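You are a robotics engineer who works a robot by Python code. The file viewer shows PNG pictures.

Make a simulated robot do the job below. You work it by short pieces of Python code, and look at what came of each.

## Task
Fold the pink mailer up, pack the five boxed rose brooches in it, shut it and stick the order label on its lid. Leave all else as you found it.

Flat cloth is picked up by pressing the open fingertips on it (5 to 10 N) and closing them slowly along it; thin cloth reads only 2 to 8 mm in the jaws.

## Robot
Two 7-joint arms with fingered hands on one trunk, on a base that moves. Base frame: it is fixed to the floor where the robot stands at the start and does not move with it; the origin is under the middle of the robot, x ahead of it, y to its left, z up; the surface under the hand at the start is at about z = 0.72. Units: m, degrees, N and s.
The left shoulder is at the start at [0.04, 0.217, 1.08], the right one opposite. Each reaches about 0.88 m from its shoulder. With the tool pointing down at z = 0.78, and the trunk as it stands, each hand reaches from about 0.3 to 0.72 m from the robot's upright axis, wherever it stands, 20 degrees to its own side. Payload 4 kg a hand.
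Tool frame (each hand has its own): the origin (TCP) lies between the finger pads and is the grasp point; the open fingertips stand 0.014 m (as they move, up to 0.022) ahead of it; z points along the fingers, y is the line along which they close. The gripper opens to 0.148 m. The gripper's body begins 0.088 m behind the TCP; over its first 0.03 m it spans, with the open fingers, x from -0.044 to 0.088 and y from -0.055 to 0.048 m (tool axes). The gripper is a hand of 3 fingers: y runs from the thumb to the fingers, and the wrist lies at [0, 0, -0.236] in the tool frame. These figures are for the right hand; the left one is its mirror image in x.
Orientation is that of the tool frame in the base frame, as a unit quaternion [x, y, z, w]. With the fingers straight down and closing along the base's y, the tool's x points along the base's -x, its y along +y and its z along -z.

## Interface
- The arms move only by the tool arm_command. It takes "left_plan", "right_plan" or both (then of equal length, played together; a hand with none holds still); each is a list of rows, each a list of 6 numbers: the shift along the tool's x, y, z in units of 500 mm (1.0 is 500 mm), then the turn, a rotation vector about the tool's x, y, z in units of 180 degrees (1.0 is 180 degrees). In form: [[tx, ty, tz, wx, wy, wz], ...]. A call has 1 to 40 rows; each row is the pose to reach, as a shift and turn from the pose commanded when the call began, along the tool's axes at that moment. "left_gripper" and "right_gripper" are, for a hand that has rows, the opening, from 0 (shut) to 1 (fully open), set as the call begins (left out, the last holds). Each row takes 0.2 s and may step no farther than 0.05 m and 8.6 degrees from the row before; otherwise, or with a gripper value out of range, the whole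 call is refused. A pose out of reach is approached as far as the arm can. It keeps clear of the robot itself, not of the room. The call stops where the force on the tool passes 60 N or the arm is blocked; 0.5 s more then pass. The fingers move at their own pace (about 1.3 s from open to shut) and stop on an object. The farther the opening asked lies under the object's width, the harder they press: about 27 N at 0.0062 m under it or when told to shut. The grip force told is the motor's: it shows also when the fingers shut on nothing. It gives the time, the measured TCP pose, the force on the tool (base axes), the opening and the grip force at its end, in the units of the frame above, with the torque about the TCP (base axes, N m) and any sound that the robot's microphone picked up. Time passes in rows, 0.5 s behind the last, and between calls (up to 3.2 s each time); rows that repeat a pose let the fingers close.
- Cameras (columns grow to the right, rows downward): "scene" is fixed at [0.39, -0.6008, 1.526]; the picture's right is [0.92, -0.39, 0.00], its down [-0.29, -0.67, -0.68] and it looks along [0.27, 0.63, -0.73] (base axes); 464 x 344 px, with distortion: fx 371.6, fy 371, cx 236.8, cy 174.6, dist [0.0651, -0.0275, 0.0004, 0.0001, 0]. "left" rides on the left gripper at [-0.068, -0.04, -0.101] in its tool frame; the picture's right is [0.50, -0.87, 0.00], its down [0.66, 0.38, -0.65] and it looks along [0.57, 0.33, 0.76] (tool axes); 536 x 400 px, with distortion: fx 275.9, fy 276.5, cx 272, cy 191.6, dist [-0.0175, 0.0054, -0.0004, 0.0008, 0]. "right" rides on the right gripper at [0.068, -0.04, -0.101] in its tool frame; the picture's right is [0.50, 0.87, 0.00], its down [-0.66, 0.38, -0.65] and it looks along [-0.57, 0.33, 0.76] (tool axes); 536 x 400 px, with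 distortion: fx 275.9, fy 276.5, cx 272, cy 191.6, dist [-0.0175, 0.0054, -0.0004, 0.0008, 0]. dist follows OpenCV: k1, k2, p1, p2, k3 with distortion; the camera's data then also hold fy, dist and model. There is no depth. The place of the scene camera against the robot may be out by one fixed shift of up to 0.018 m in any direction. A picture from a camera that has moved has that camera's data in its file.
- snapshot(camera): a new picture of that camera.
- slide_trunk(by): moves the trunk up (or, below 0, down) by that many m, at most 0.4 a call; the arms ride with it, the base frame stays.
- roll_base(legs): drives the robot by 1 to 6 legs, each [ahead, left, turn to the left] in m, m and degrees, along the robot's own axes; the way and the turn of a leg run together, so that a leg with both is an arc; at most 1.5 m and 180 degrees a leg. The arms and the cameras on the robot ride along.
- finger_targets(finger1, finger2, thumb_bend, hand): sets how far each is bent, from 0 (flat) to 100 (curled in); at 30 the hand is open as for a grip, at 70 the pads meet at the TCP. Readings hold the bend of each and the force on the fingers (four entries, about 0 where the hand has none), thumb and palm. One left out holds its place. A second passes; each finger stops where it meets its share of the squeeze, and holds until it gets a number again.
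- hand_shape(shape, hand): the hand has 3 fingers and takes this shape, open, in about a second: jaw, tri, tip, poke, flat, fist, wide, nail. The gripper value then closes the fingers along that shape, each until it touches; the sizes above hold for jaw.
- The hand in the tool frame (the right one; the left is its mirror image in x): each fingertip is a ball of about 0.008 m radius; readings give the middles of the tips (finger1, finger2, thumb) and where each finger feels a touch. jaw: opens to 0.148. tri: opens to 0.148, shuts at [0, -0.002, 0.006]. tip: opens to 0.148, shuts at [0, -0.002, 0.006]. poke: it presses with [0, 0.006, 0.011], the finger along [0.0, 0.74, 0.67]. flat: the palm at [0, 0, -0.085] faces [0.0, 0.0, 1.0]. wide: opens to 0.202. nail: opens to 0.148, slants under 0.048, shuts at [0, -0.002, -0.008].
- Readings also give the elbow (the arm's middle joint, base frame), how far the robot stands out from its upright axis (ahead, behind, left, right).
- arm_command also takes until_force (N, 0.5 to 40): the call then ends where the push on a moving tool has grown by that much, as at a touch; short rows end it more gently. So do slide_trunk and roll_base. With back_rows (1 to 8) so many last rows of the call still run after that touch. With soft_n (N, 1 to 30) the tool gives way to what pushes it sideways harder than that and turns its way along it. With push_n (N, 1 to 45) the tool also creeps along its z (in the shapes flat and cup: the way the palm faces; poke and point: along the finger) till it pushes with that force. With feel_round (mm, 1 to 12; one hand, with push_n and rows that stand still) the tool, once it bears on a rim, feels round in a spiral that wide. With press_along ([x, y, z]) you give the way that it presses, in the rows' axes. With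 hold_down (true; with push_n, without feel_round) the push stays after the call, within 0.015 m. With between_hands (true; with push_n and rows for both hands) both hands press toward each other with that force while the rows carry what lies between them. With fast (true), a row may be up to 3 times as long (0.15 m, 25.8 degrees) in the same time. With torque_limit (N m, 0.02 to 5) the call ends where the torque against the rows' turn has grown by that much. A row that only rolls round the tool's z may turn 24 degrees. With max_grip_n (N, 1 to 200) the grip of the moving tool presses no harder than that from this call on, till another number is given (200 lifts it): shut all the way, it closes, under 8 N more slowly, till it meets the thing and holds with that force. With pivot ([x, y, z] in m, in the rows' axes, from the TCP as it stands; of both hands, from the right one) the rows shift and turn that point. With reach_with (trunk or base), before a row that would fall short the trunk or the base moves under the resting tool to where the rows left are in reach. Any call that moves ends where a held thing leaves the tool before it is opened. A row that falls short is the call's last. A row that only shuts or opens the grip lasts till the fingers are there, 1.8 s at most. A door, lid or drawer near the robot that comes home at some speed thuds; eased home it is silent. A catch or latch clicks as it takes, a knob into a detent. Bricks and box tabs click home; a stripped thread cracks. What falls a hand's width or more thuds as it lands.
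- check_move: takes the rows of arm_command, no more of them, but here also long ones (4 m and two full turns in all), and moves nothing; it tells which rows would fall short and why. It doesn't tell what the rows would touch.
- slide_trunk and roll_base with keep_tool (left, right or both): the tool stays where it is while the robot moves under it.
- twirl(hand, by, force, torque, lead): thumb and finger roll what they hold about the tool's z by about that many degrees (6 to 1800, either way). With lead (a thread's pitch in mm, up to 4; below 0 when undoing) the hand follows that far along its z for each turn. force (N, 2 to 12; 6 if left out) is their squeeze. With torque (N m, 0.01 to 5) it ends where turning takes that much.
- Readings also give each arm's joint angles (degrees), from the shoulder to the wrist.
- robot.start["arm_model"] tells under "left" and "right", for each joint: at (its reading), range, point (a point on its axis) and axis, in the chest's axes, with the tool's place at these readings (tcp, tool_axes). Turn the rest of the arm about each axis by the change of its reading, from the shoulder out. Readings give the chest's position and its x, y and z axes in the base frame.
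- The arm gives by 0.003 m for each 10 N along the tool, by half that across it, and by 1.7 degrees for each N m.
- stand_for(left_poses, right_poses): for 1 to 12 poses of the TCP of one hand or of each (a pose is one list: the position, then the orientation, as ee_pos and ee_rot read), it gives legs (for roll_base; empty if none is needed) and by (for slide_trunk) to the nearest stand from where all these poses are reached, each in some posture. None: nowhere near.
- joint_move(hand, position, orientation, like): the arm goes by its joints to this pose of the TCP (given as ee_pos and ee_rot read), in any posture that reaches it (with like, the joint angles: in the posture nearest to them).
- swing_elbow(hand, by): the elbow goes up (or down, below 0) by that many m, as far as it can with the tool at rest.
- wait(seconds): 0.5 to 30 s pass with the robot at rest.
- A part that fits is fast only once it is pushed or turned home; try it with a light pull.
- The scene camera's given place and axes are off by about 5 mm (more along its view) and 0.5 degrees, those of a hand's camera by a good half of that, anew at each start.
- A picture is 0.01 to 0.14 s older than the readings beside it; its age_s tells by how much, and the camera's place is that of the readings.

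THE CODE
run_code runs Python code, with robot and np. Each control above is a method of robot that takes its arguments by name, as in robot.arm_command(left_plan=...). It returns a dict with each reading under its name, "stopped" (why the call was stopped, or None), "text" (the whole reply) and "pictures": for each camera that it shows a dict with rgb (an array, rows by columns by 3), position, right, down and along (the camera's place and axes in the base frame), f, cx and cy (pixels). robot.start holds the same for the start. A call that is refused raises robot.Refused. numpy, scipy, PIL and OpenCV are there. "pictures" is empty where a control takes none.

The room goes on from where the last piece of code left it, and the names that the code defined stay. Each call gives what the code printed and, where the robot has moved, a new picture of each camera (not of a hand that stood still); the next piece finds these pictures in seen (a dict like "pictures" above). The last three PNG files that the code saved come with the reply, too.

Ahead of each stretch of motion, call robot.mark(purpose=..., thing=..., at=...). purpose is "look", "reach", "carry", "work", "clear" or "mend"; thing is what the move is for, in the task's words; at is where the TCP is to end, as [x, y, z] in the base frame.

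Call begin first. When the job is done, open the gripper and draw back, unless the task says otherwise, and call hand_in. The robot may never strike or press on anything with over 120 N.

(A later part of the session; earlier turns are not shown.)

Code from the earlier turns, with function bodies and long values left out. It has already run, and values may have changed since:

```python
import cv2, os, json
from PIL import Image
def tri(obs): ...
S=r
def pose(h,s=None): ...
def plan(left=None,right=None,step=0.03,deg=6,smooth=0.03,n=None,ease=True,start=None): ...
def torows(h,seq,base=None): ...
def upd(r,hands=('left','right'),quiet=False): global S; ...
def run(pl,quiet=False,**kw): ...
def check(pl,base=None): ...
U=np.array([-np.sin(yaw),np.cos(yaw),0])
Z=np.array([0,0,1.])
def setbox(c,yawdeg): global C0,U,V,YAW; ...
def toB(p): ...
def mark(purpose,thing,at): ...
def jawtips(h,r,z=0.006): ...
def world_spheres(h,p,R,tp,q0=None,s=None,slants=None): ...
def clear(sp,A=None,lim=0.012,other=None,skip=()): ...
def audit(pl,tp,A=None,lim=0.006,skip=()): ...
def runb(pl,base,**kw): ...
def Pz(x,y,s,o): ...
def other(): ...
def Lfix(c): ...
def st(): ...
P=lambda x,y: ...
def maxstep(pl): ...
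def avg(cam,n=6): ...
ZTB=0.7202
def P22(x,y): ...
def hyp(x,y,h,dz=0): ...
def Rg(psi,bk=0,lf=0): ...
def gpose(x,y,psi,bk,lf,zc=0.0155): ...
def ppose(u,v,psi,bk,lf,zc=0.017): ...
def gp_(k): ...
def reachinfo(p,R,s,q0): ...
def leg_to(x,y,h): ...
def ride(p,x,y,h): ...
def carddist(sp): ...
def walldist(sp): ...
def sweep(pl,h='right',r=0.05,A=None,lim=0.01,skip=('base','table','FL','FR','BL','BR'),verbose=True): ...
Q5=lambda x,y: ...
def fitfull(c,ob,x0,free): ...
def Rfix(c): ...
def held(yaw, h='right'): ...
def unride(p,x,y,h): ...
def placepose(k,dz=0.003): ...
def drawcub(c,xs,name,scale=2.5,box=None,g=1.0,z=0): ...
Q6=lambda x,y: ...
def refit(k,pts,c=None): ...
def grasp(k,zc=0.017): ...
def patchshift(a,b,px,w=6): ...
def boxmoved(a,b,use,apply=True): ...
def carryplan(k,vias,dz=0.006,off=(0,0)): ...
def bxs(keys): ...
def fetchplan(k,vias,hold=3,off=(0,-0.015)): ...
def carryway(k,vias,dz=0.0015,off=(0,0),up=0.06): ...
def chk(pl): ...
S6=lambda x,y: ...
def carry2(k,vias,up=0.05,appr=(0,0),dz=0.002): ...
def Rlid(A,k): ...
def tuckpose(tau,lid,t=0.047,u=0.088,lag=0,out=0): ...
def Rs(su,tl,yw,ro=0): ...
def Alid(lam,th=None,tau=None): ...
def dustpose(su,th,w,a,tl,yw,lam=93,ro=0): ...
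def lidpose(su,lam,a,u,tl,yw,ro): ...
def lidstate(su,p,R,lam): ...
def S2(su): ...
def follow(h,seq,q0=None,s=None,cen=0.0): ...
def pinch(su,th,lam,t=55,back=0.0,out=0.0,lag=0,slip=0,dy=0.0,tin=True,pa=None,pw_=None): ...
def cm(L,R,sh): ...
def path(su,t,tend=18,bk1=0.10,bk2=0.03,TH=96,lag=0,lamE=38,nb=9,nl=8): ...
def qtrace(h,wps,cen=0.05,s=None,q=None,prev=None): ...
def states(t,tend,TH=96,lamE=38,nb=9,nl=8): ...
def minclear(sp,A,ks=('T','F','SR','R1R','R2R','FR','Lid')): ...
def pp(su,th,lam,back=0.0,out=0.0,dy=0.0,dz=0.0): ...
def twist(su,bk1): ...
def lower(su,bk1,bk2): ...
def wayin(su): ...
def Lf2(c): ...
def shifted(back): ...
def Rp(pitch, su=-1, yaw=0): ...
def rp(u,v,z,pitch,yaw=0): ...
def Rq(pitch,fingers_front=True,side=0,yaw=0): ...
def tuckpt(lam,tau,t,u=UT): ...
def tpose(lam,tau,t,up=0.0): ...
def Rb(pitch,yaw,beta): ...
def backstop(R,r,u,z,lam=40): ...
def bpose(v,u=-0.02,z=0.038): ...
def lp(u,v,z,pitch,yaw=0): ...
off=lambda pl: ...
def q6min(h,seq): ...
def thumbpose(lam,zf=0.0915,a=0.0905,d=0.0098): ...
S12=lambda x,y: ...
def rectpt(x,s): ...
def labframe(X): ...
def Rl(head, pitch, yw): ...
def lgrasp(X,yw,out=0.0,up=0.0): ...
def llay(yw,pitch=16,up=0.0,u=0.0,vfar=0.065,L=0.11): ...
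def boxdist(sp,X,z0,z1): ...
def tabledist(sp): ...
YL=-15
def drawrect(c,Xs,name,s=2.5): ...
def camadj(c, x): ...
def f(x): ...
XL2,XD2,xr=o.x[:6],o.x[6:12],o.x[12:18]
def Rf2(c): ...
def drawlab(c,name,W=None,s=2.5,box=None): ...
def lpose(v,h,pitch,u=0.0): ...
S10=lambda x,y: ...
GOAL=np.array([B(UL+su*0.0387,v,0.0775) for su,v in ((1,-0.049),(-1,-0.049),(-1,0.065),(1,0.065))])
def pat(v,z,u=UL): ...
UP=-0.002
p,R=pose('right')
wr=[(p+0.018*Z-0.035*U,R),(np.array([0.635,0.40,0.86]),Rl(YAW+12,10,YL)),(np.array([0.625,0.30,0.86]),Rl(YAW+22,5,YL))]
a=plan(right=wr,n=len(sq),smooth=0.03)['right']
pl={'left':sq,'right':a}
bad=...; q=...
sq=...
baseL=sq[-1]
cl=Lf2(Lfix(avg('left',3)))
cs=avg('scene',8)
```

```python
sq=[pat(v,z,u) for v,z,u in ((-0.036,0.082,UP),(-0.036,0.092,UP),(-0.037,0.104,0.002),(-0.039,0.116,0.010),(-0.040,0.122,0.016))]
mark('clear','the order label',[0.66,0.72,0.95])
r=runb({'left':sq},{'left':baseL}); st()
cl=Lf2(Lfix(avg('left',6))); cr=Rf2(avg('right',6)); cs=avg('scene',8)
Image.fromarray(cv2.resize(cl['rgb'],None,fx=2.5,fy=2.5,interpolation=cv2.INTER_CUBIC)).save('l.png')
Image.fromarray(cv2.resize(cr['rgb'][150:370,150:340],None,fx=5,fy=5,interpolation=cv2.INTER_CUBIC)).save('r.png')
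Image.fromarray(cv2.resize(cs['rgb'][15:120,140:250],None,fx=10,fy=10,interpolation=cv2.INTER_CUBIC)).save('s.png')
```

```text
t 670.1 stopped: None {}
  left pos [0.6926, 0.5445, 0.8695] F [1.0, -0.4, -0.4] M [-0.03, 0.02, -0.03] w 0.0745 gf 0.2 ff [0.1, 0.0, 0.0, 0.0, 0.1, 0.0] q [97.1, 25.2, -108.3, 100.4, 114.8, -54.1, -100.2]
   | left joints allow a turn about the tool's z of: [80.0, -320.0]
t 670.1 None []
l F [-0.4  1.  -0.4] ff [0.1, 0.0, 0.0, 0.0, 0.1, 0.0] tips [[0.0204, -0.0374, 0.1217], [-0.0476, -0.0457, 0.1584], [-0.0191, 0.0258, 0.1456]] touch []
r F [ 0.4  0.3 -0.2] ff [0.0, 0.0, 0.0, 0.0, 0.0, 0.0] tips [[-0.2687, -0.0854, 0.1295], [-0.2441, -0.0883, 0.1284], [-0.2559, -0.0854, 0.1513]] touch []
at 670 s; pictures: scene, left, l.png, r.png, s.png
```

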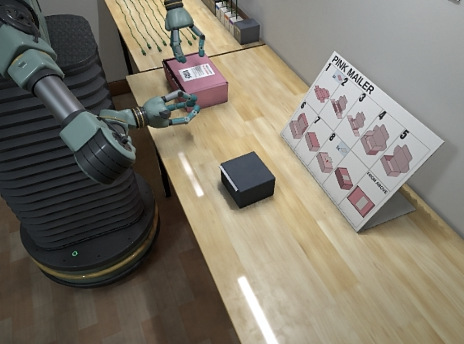

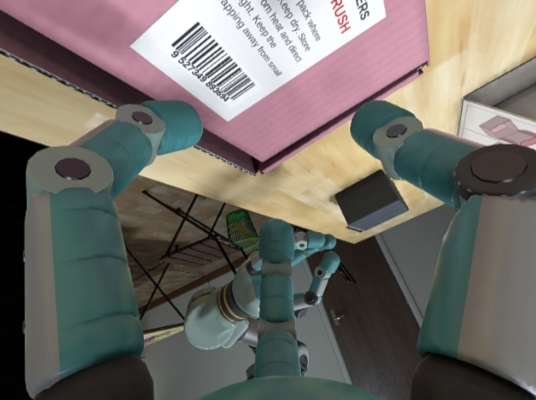

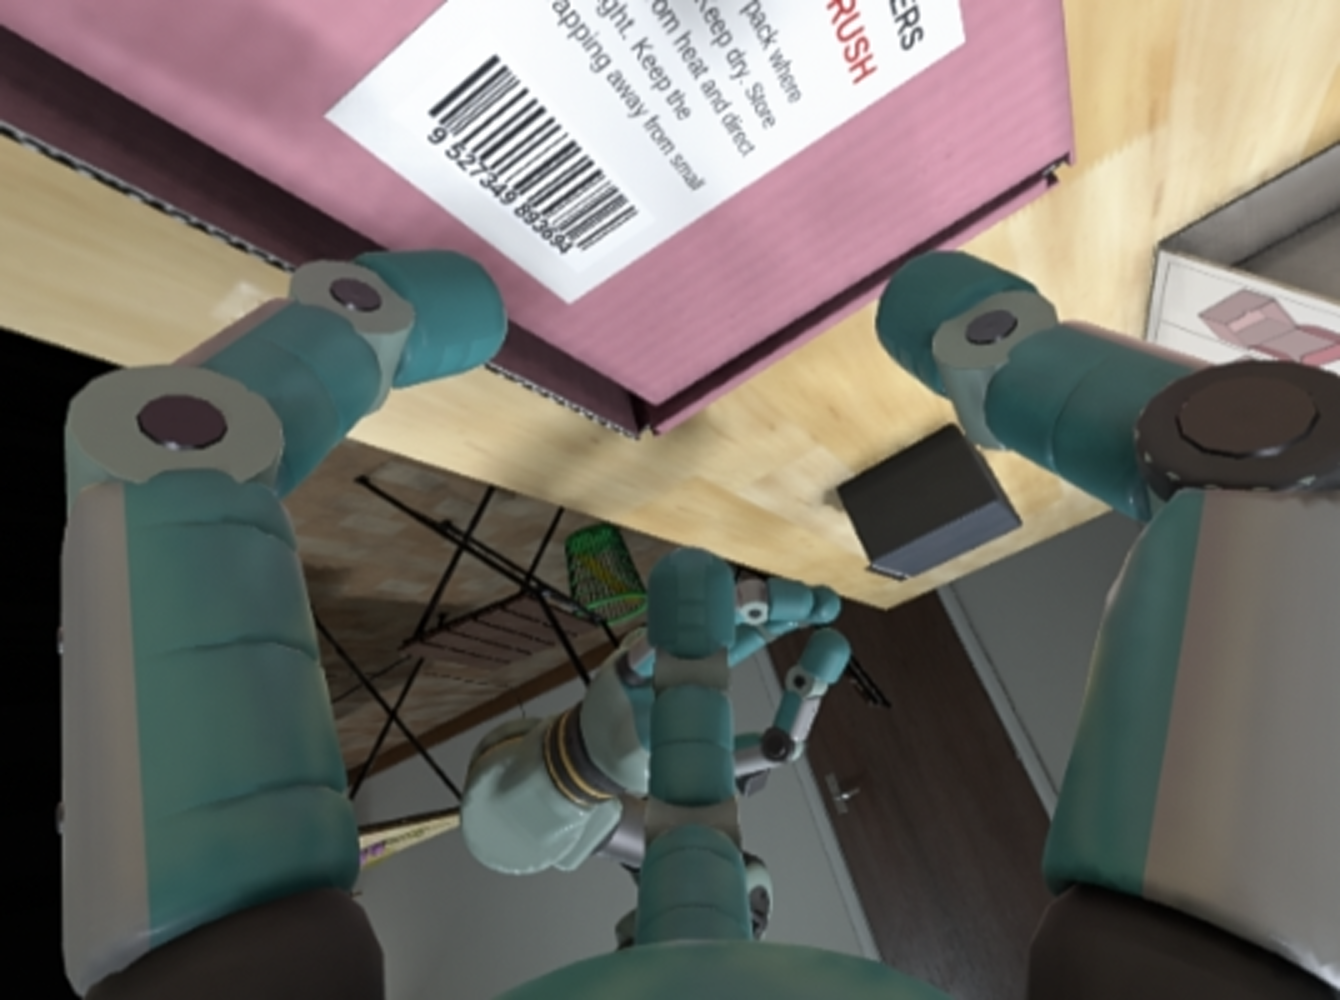

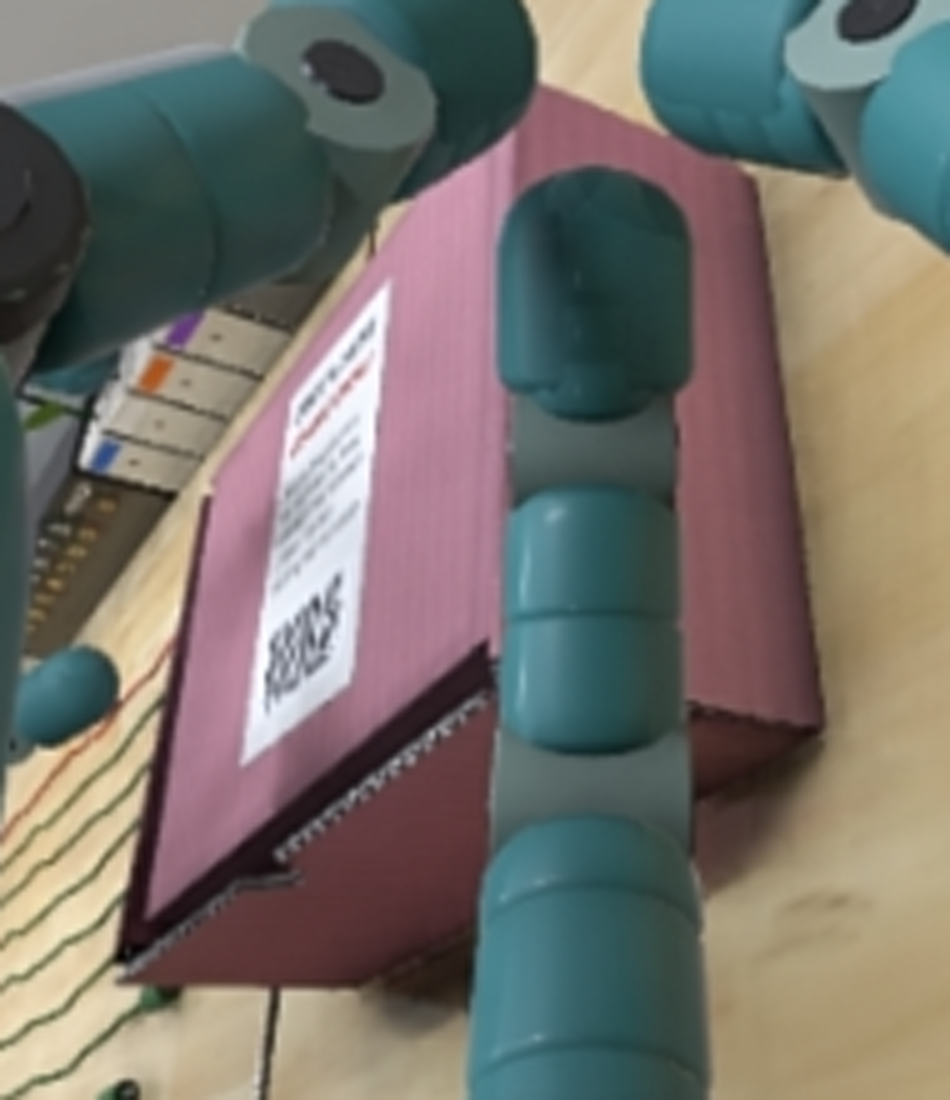

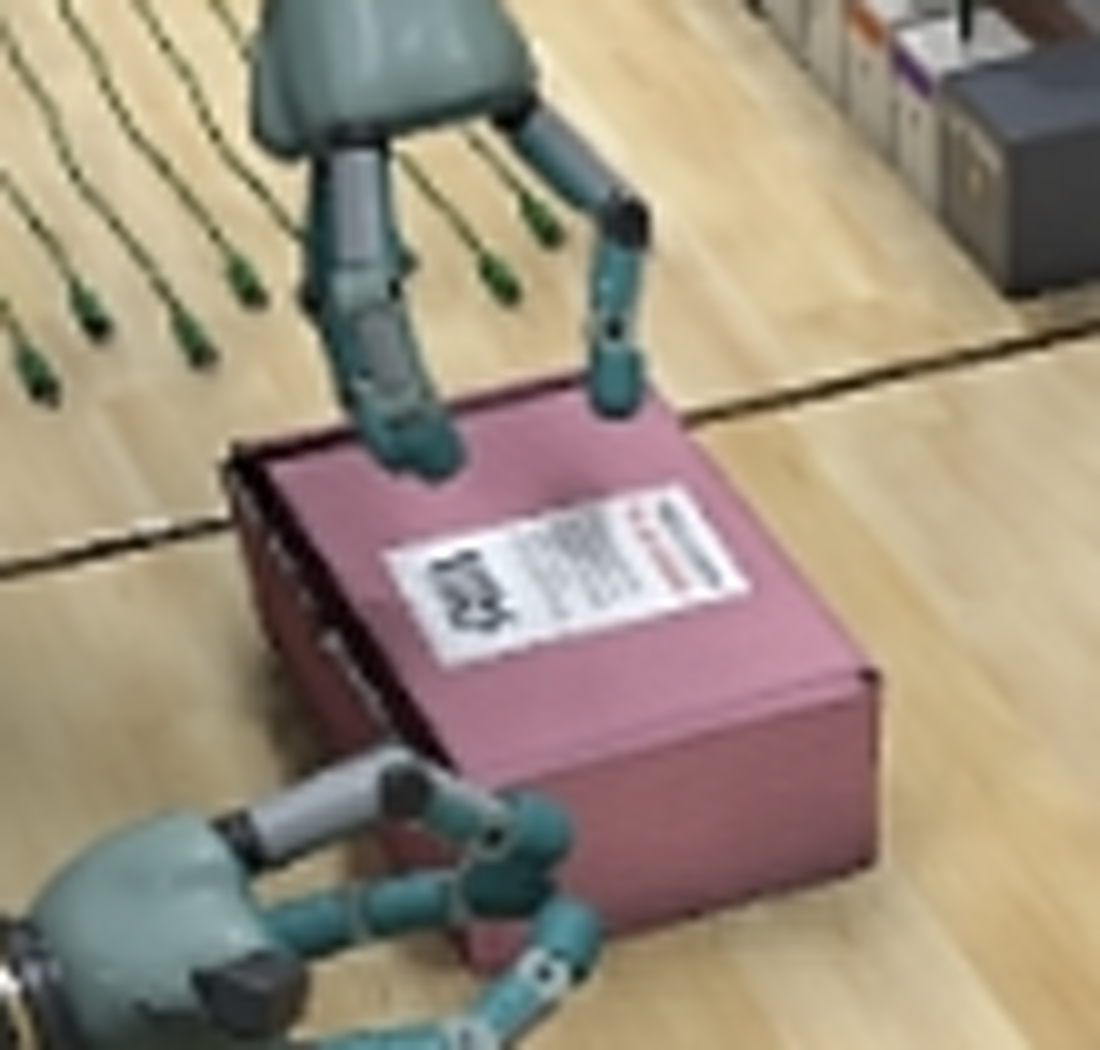

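```python
R5=lambda x,y:Pz(x,y,5,(150,150))
pts={}
for nm,ob in (('lab NL',[(cl,P(325,117)),(cr,R5(243,767)),(cs,S10(384,553))]),('lab NR',[(cl,P(570,303)),(cr,R5(351,682)),(cs,S10(446,668))]),('lab FR',[(cl,P(964,40)),(cr,R5(391,279)),(cs,S10(750,590))]),('lab FL',[(cr,R5(291,402)),(cs,S10(681,484))]),
  ('lid FR',[(cl,P(654,403)),(cr,R5(488,640))]),('lid FL',[(cr,R5(146,922)),(cs,S10(268,466))]),('lid RR',[(cl,P(1061,157)),(cs,S10(866,666))]),('lid RL',[(cr,R5(212,490)),(cs,S10(632,375))])):
    o=tri(ob); pts[nm]=toB(o[0]); print(nm,pts[nm].round(4),np.round(o[1],4))
Lp=np.array([v for k,v in pts.items() if k.startswith('lid')]); co=np.linalg.lstsq(np.c_[Lp[:,:2],np.ones(4)],Lp[:,2],rcond=None)[0]; print('lid slope deg',np.degrees(co[:2]).round(1))
for k,v in pts.items(): print(k,'over lid plane mm',round((v[2]-co@[v[0],v[1],1])*1000,1))
# straightness of the label's right edge in the low right-camera view
g=cv2.resize(cr['rgb'][150:370,150:340],None,fx=5,fy=5,interpolation=cv2.INTER_CUBIC)[:,:,1].astype(float); e=[]
for y in range(310,670,20):
    x0=int(391+(351-391)*(y-279)/(682-279)); row=g[y,x0-12:x0+14]; e.append((y,x0-12+np.argmin(np.diff(row))))
e=np.array(e,float); print('edge residual px',((e[:,1]-np.polyval(np.polyfit(e[:,0],e[:,1],1),e[:,0]))/5).round(2))
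```

```text
lab NL [ 0.0352 -0.0476  0.071 ] [0.0003 0.0011 0.001 ]
lab NR [-0.0408 -0.0503  0.0705] [0.0006 0.002  0.0017]
lab FR [-0.0445  0.0638  0.0743] [0.0005 0.0012 0.0011]
lab FL [0.0266 0.0635 0.077 ] [0.0003 0.0003]
lid FR [-0.1055 -0.0645  0.0692] [0.0008 0.0008]
lid FL [ 0.1014 -0.0714  0.0738] [0.0008 0.0008]
lid RR [-0.1046  0.0826  0.0742] [0.0003 0.0003]
lid RL [0.1089 0.074  0.076 ] [0.0013 0.0013]
lid slope deg [0.9 1.4]
lab NL over lid plane mm -1.6
lab NR over lid plane mm -0.9
lab FR over lid plane mm 0.3
lab FL over lid plane mm 1.8
lid FR over lid plane mm -0.7
lid FL over lid plane mm 0.7
lid RR over lid plane mm 0.7
lid RL over lid plane mm -0.7
edge residual px [ 0.07 -0.15  0.03  0.22 -0.   -0.02 -0.24  0.14 -0.08  0.1  -0.12  0.26
 -0.16  0.03 -0.39 -0.01  0.17  0.15]
at 670 s; pictures: none, as the robot has not moved
```

```python
pL,RL=pose('left'); pR,RR=pose('right')
pl=plan(left=[(pL+np.array([-0.02,0.04,0.06]),RL),(np.array([0.60,0.72,0.97]),RL)],right=[(np.array([0.595,0.19,0.90]),RR)],step=0.028,deg=5,smooth=0.04)
tx=robot.check_move(**{h+'_plan':torows(h,s_) for h,s_ in pl.items()})['text']; print(tx[:200],maxstep(pl))
audit(pl,{h:jawtips(h,0.07) for h in ('left','right')},lim=0.02)
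sp=world_spheres('right',*pl['right'][-1],jawtips('right',0.07),np.array(S['right_joint angles'])); print(boxdist(sp,XD2,ZTB,0.796),tabledist(sp),carddist(sp))
if tx.startswith('every'):
    mark('clear','the pink mailer',pl['left'][-1][0])
    r=run(pl,left_gripper=0.85,right_gripper=0.85); st()
cs1=avg('scene',8)
Image.fromarray(cv2.resize(cs1['rgb'][15:120,140:250],None,fx=10,fy=10,interpolation=cv2.INTER_CUBIC)).save('s.png')
s0=robot.start['pictures']['scene']['rgb']
Image.fromarray(cv2.resize(np.vstack([s0,cs1['rgb']]),None,fx=2.2,fy=2.2,interpolation=cv2.INTER_CUBIC)).save('cmp.png')
```

```text
every row is in reach
left fingertips at the last pose, as now bent (base frame): [[0.58, 0.753, 0.944], [0.574, 0.684, 0.98], [0.644, 0.715, 0.968]]
right fingertips at the last pose, as now bent (ba {'left': (np.float64(0.0344), np.float64(0.0)), 'right': (np.float64(0.0179), np.float64(0.0))}
audit 9 rows:
(0.0753, 'f1-tip') (0.135, 'f2-tip') (np.float64(0.307), 'f1-tip')
t 672.6 stopped: None {}
  left pos [0.5986, 0.72, 0.9692] F [0.0, -0.6, -0.5] M [-0.02, -0.01, -0.05] w 0.124 gf 0.1 ff [0.0, 0.0, 0.0, 0.0, 0.0, 0.0] q [112.7, 57.6, -108.0, 124.0, 130.7, -68.6, -105.5]
  right pos [0.5951, 0.19, 0.8989] F [-0.1, -0.1, -0.6] M [0.0, 0.02, -0.03] w 0.1248 gf 0.1 ff [0.0, 0.1, 0.0, 0.2, 0.0, 0.0] q [48.6, 90.4, -106.8, 137.9, -46.9, -70.8, -33.4]
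   | left joints allow a turn about the tool's z of: [130.0, -300.0]
   | right joints allow a turn about the tool's z of: [200.0, -130.0]
t 672.6 None []
l F [-0.6 -0.  -0.5] ff [0.0, 0.0, 0.0, 0.0, 0.0, 0.0] tips [[0.2185, -0.1377, 0.2102], [0.1116, -0.1504, 0.2663], [0.1568, -0.0384, 0.248]] touch []
r F [-0.1 -0.1 -0.6] ff [0.0, 0.1, 0.0, 0.2, 0.0, 0.0] tips [[-0.425, -0.1146, 0.1427], [-0.3041, -0.129, 0.141], [-0.3624, -0.1125, 0.2474]] touch []
at 673 s; pictures: scene, right, left, s.png, cmp.png
```

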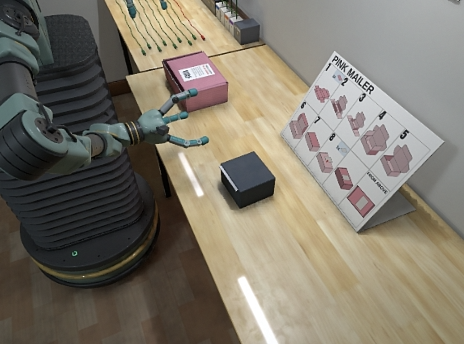

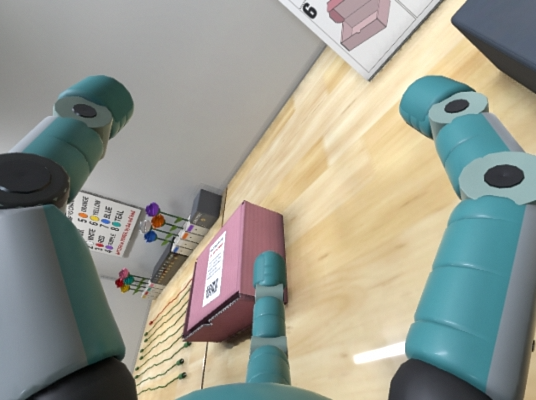

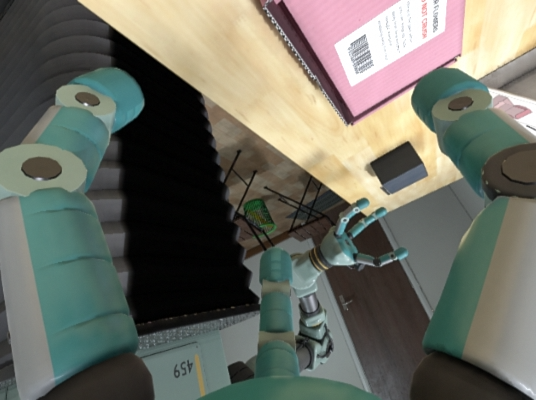

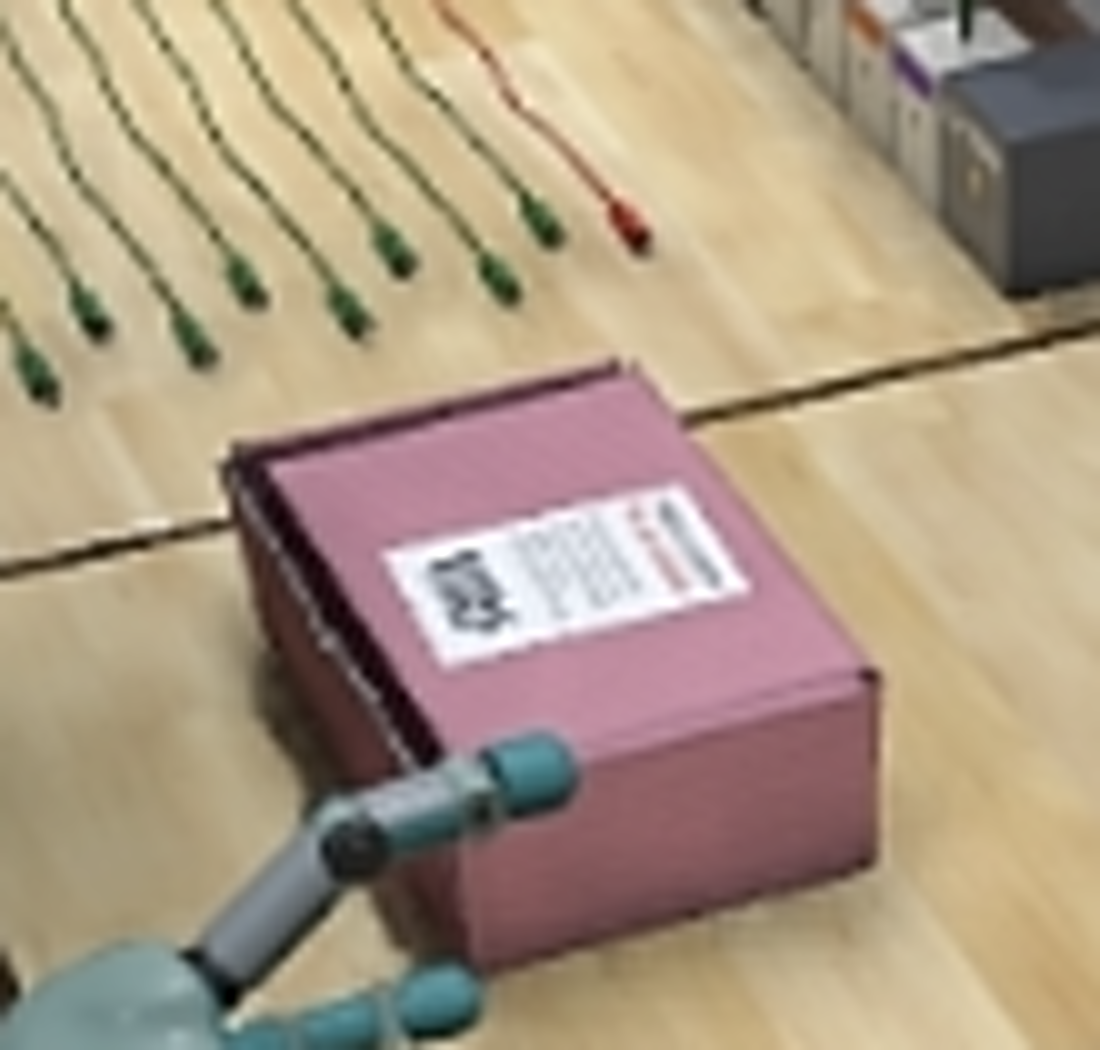

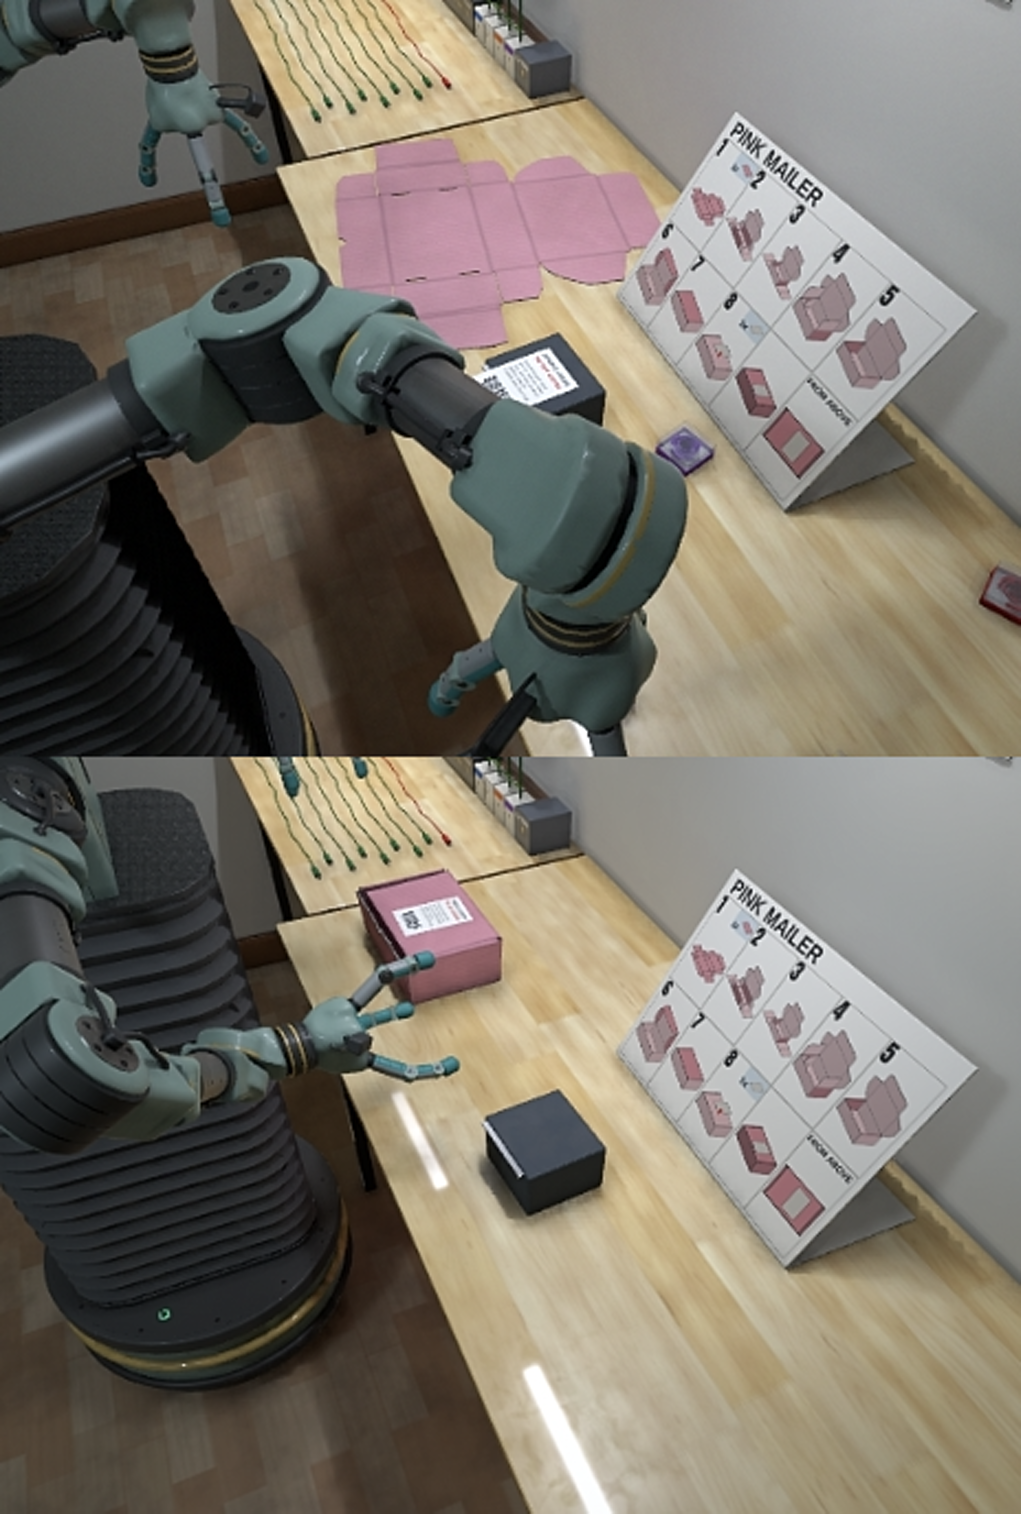

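```python
cl1=avg('left',6)
r=upd(robot.wait(seconds=6),quiet=True); print(other())
cl2=avg('left',6); cs2=avg('scene',8)
for px in ((345,118),(335,47),(352,86),(290,30)):
    print(px,patchshift(cl1['rgb'],cl2['rgb'],np.array(px,float)))
print('scene change on the mailer',np.abs(cs2['rgb'][45:115,160:232].astype(float)-cs1['rgb'][45:115,160:232]).mean().round(2))
Image.fromarray(cv2.resize(cl2['rgb'][0:150,250:490],None,fx=5,fy=5,interpolation=cv2.INTER_CUBIC)).save('l.png')
```

```text
[]
(345, 118) (array([0., 0.]), 0.997)
(335, 47) (array([0.125, 0.125]), 0.999)
(352, 86) (array([0., 0.]), 0.999)
(290, 30) (array([0.   , 0.125]), 0.995)
scene change on the mailer 0.55
at 679 s; pictures: scene, l.png
```

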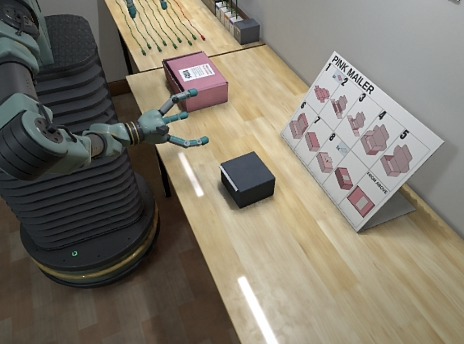

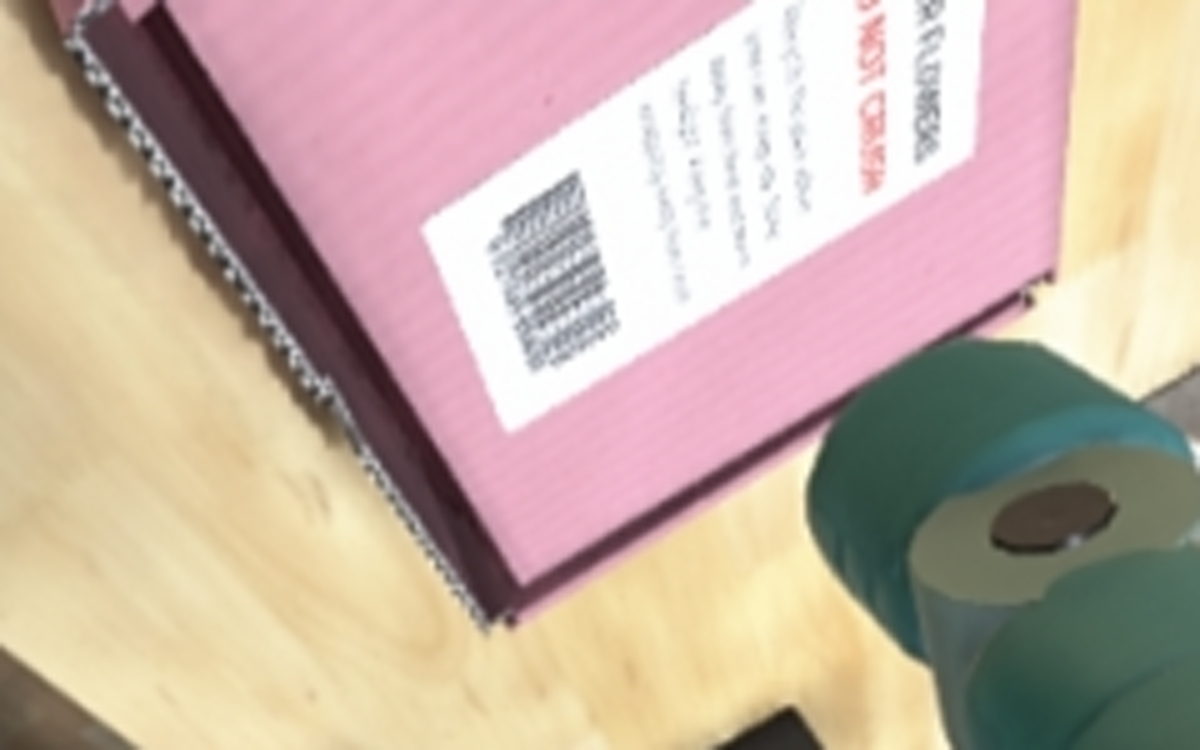

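Request:
hand_in()

```text
Handed in.
```

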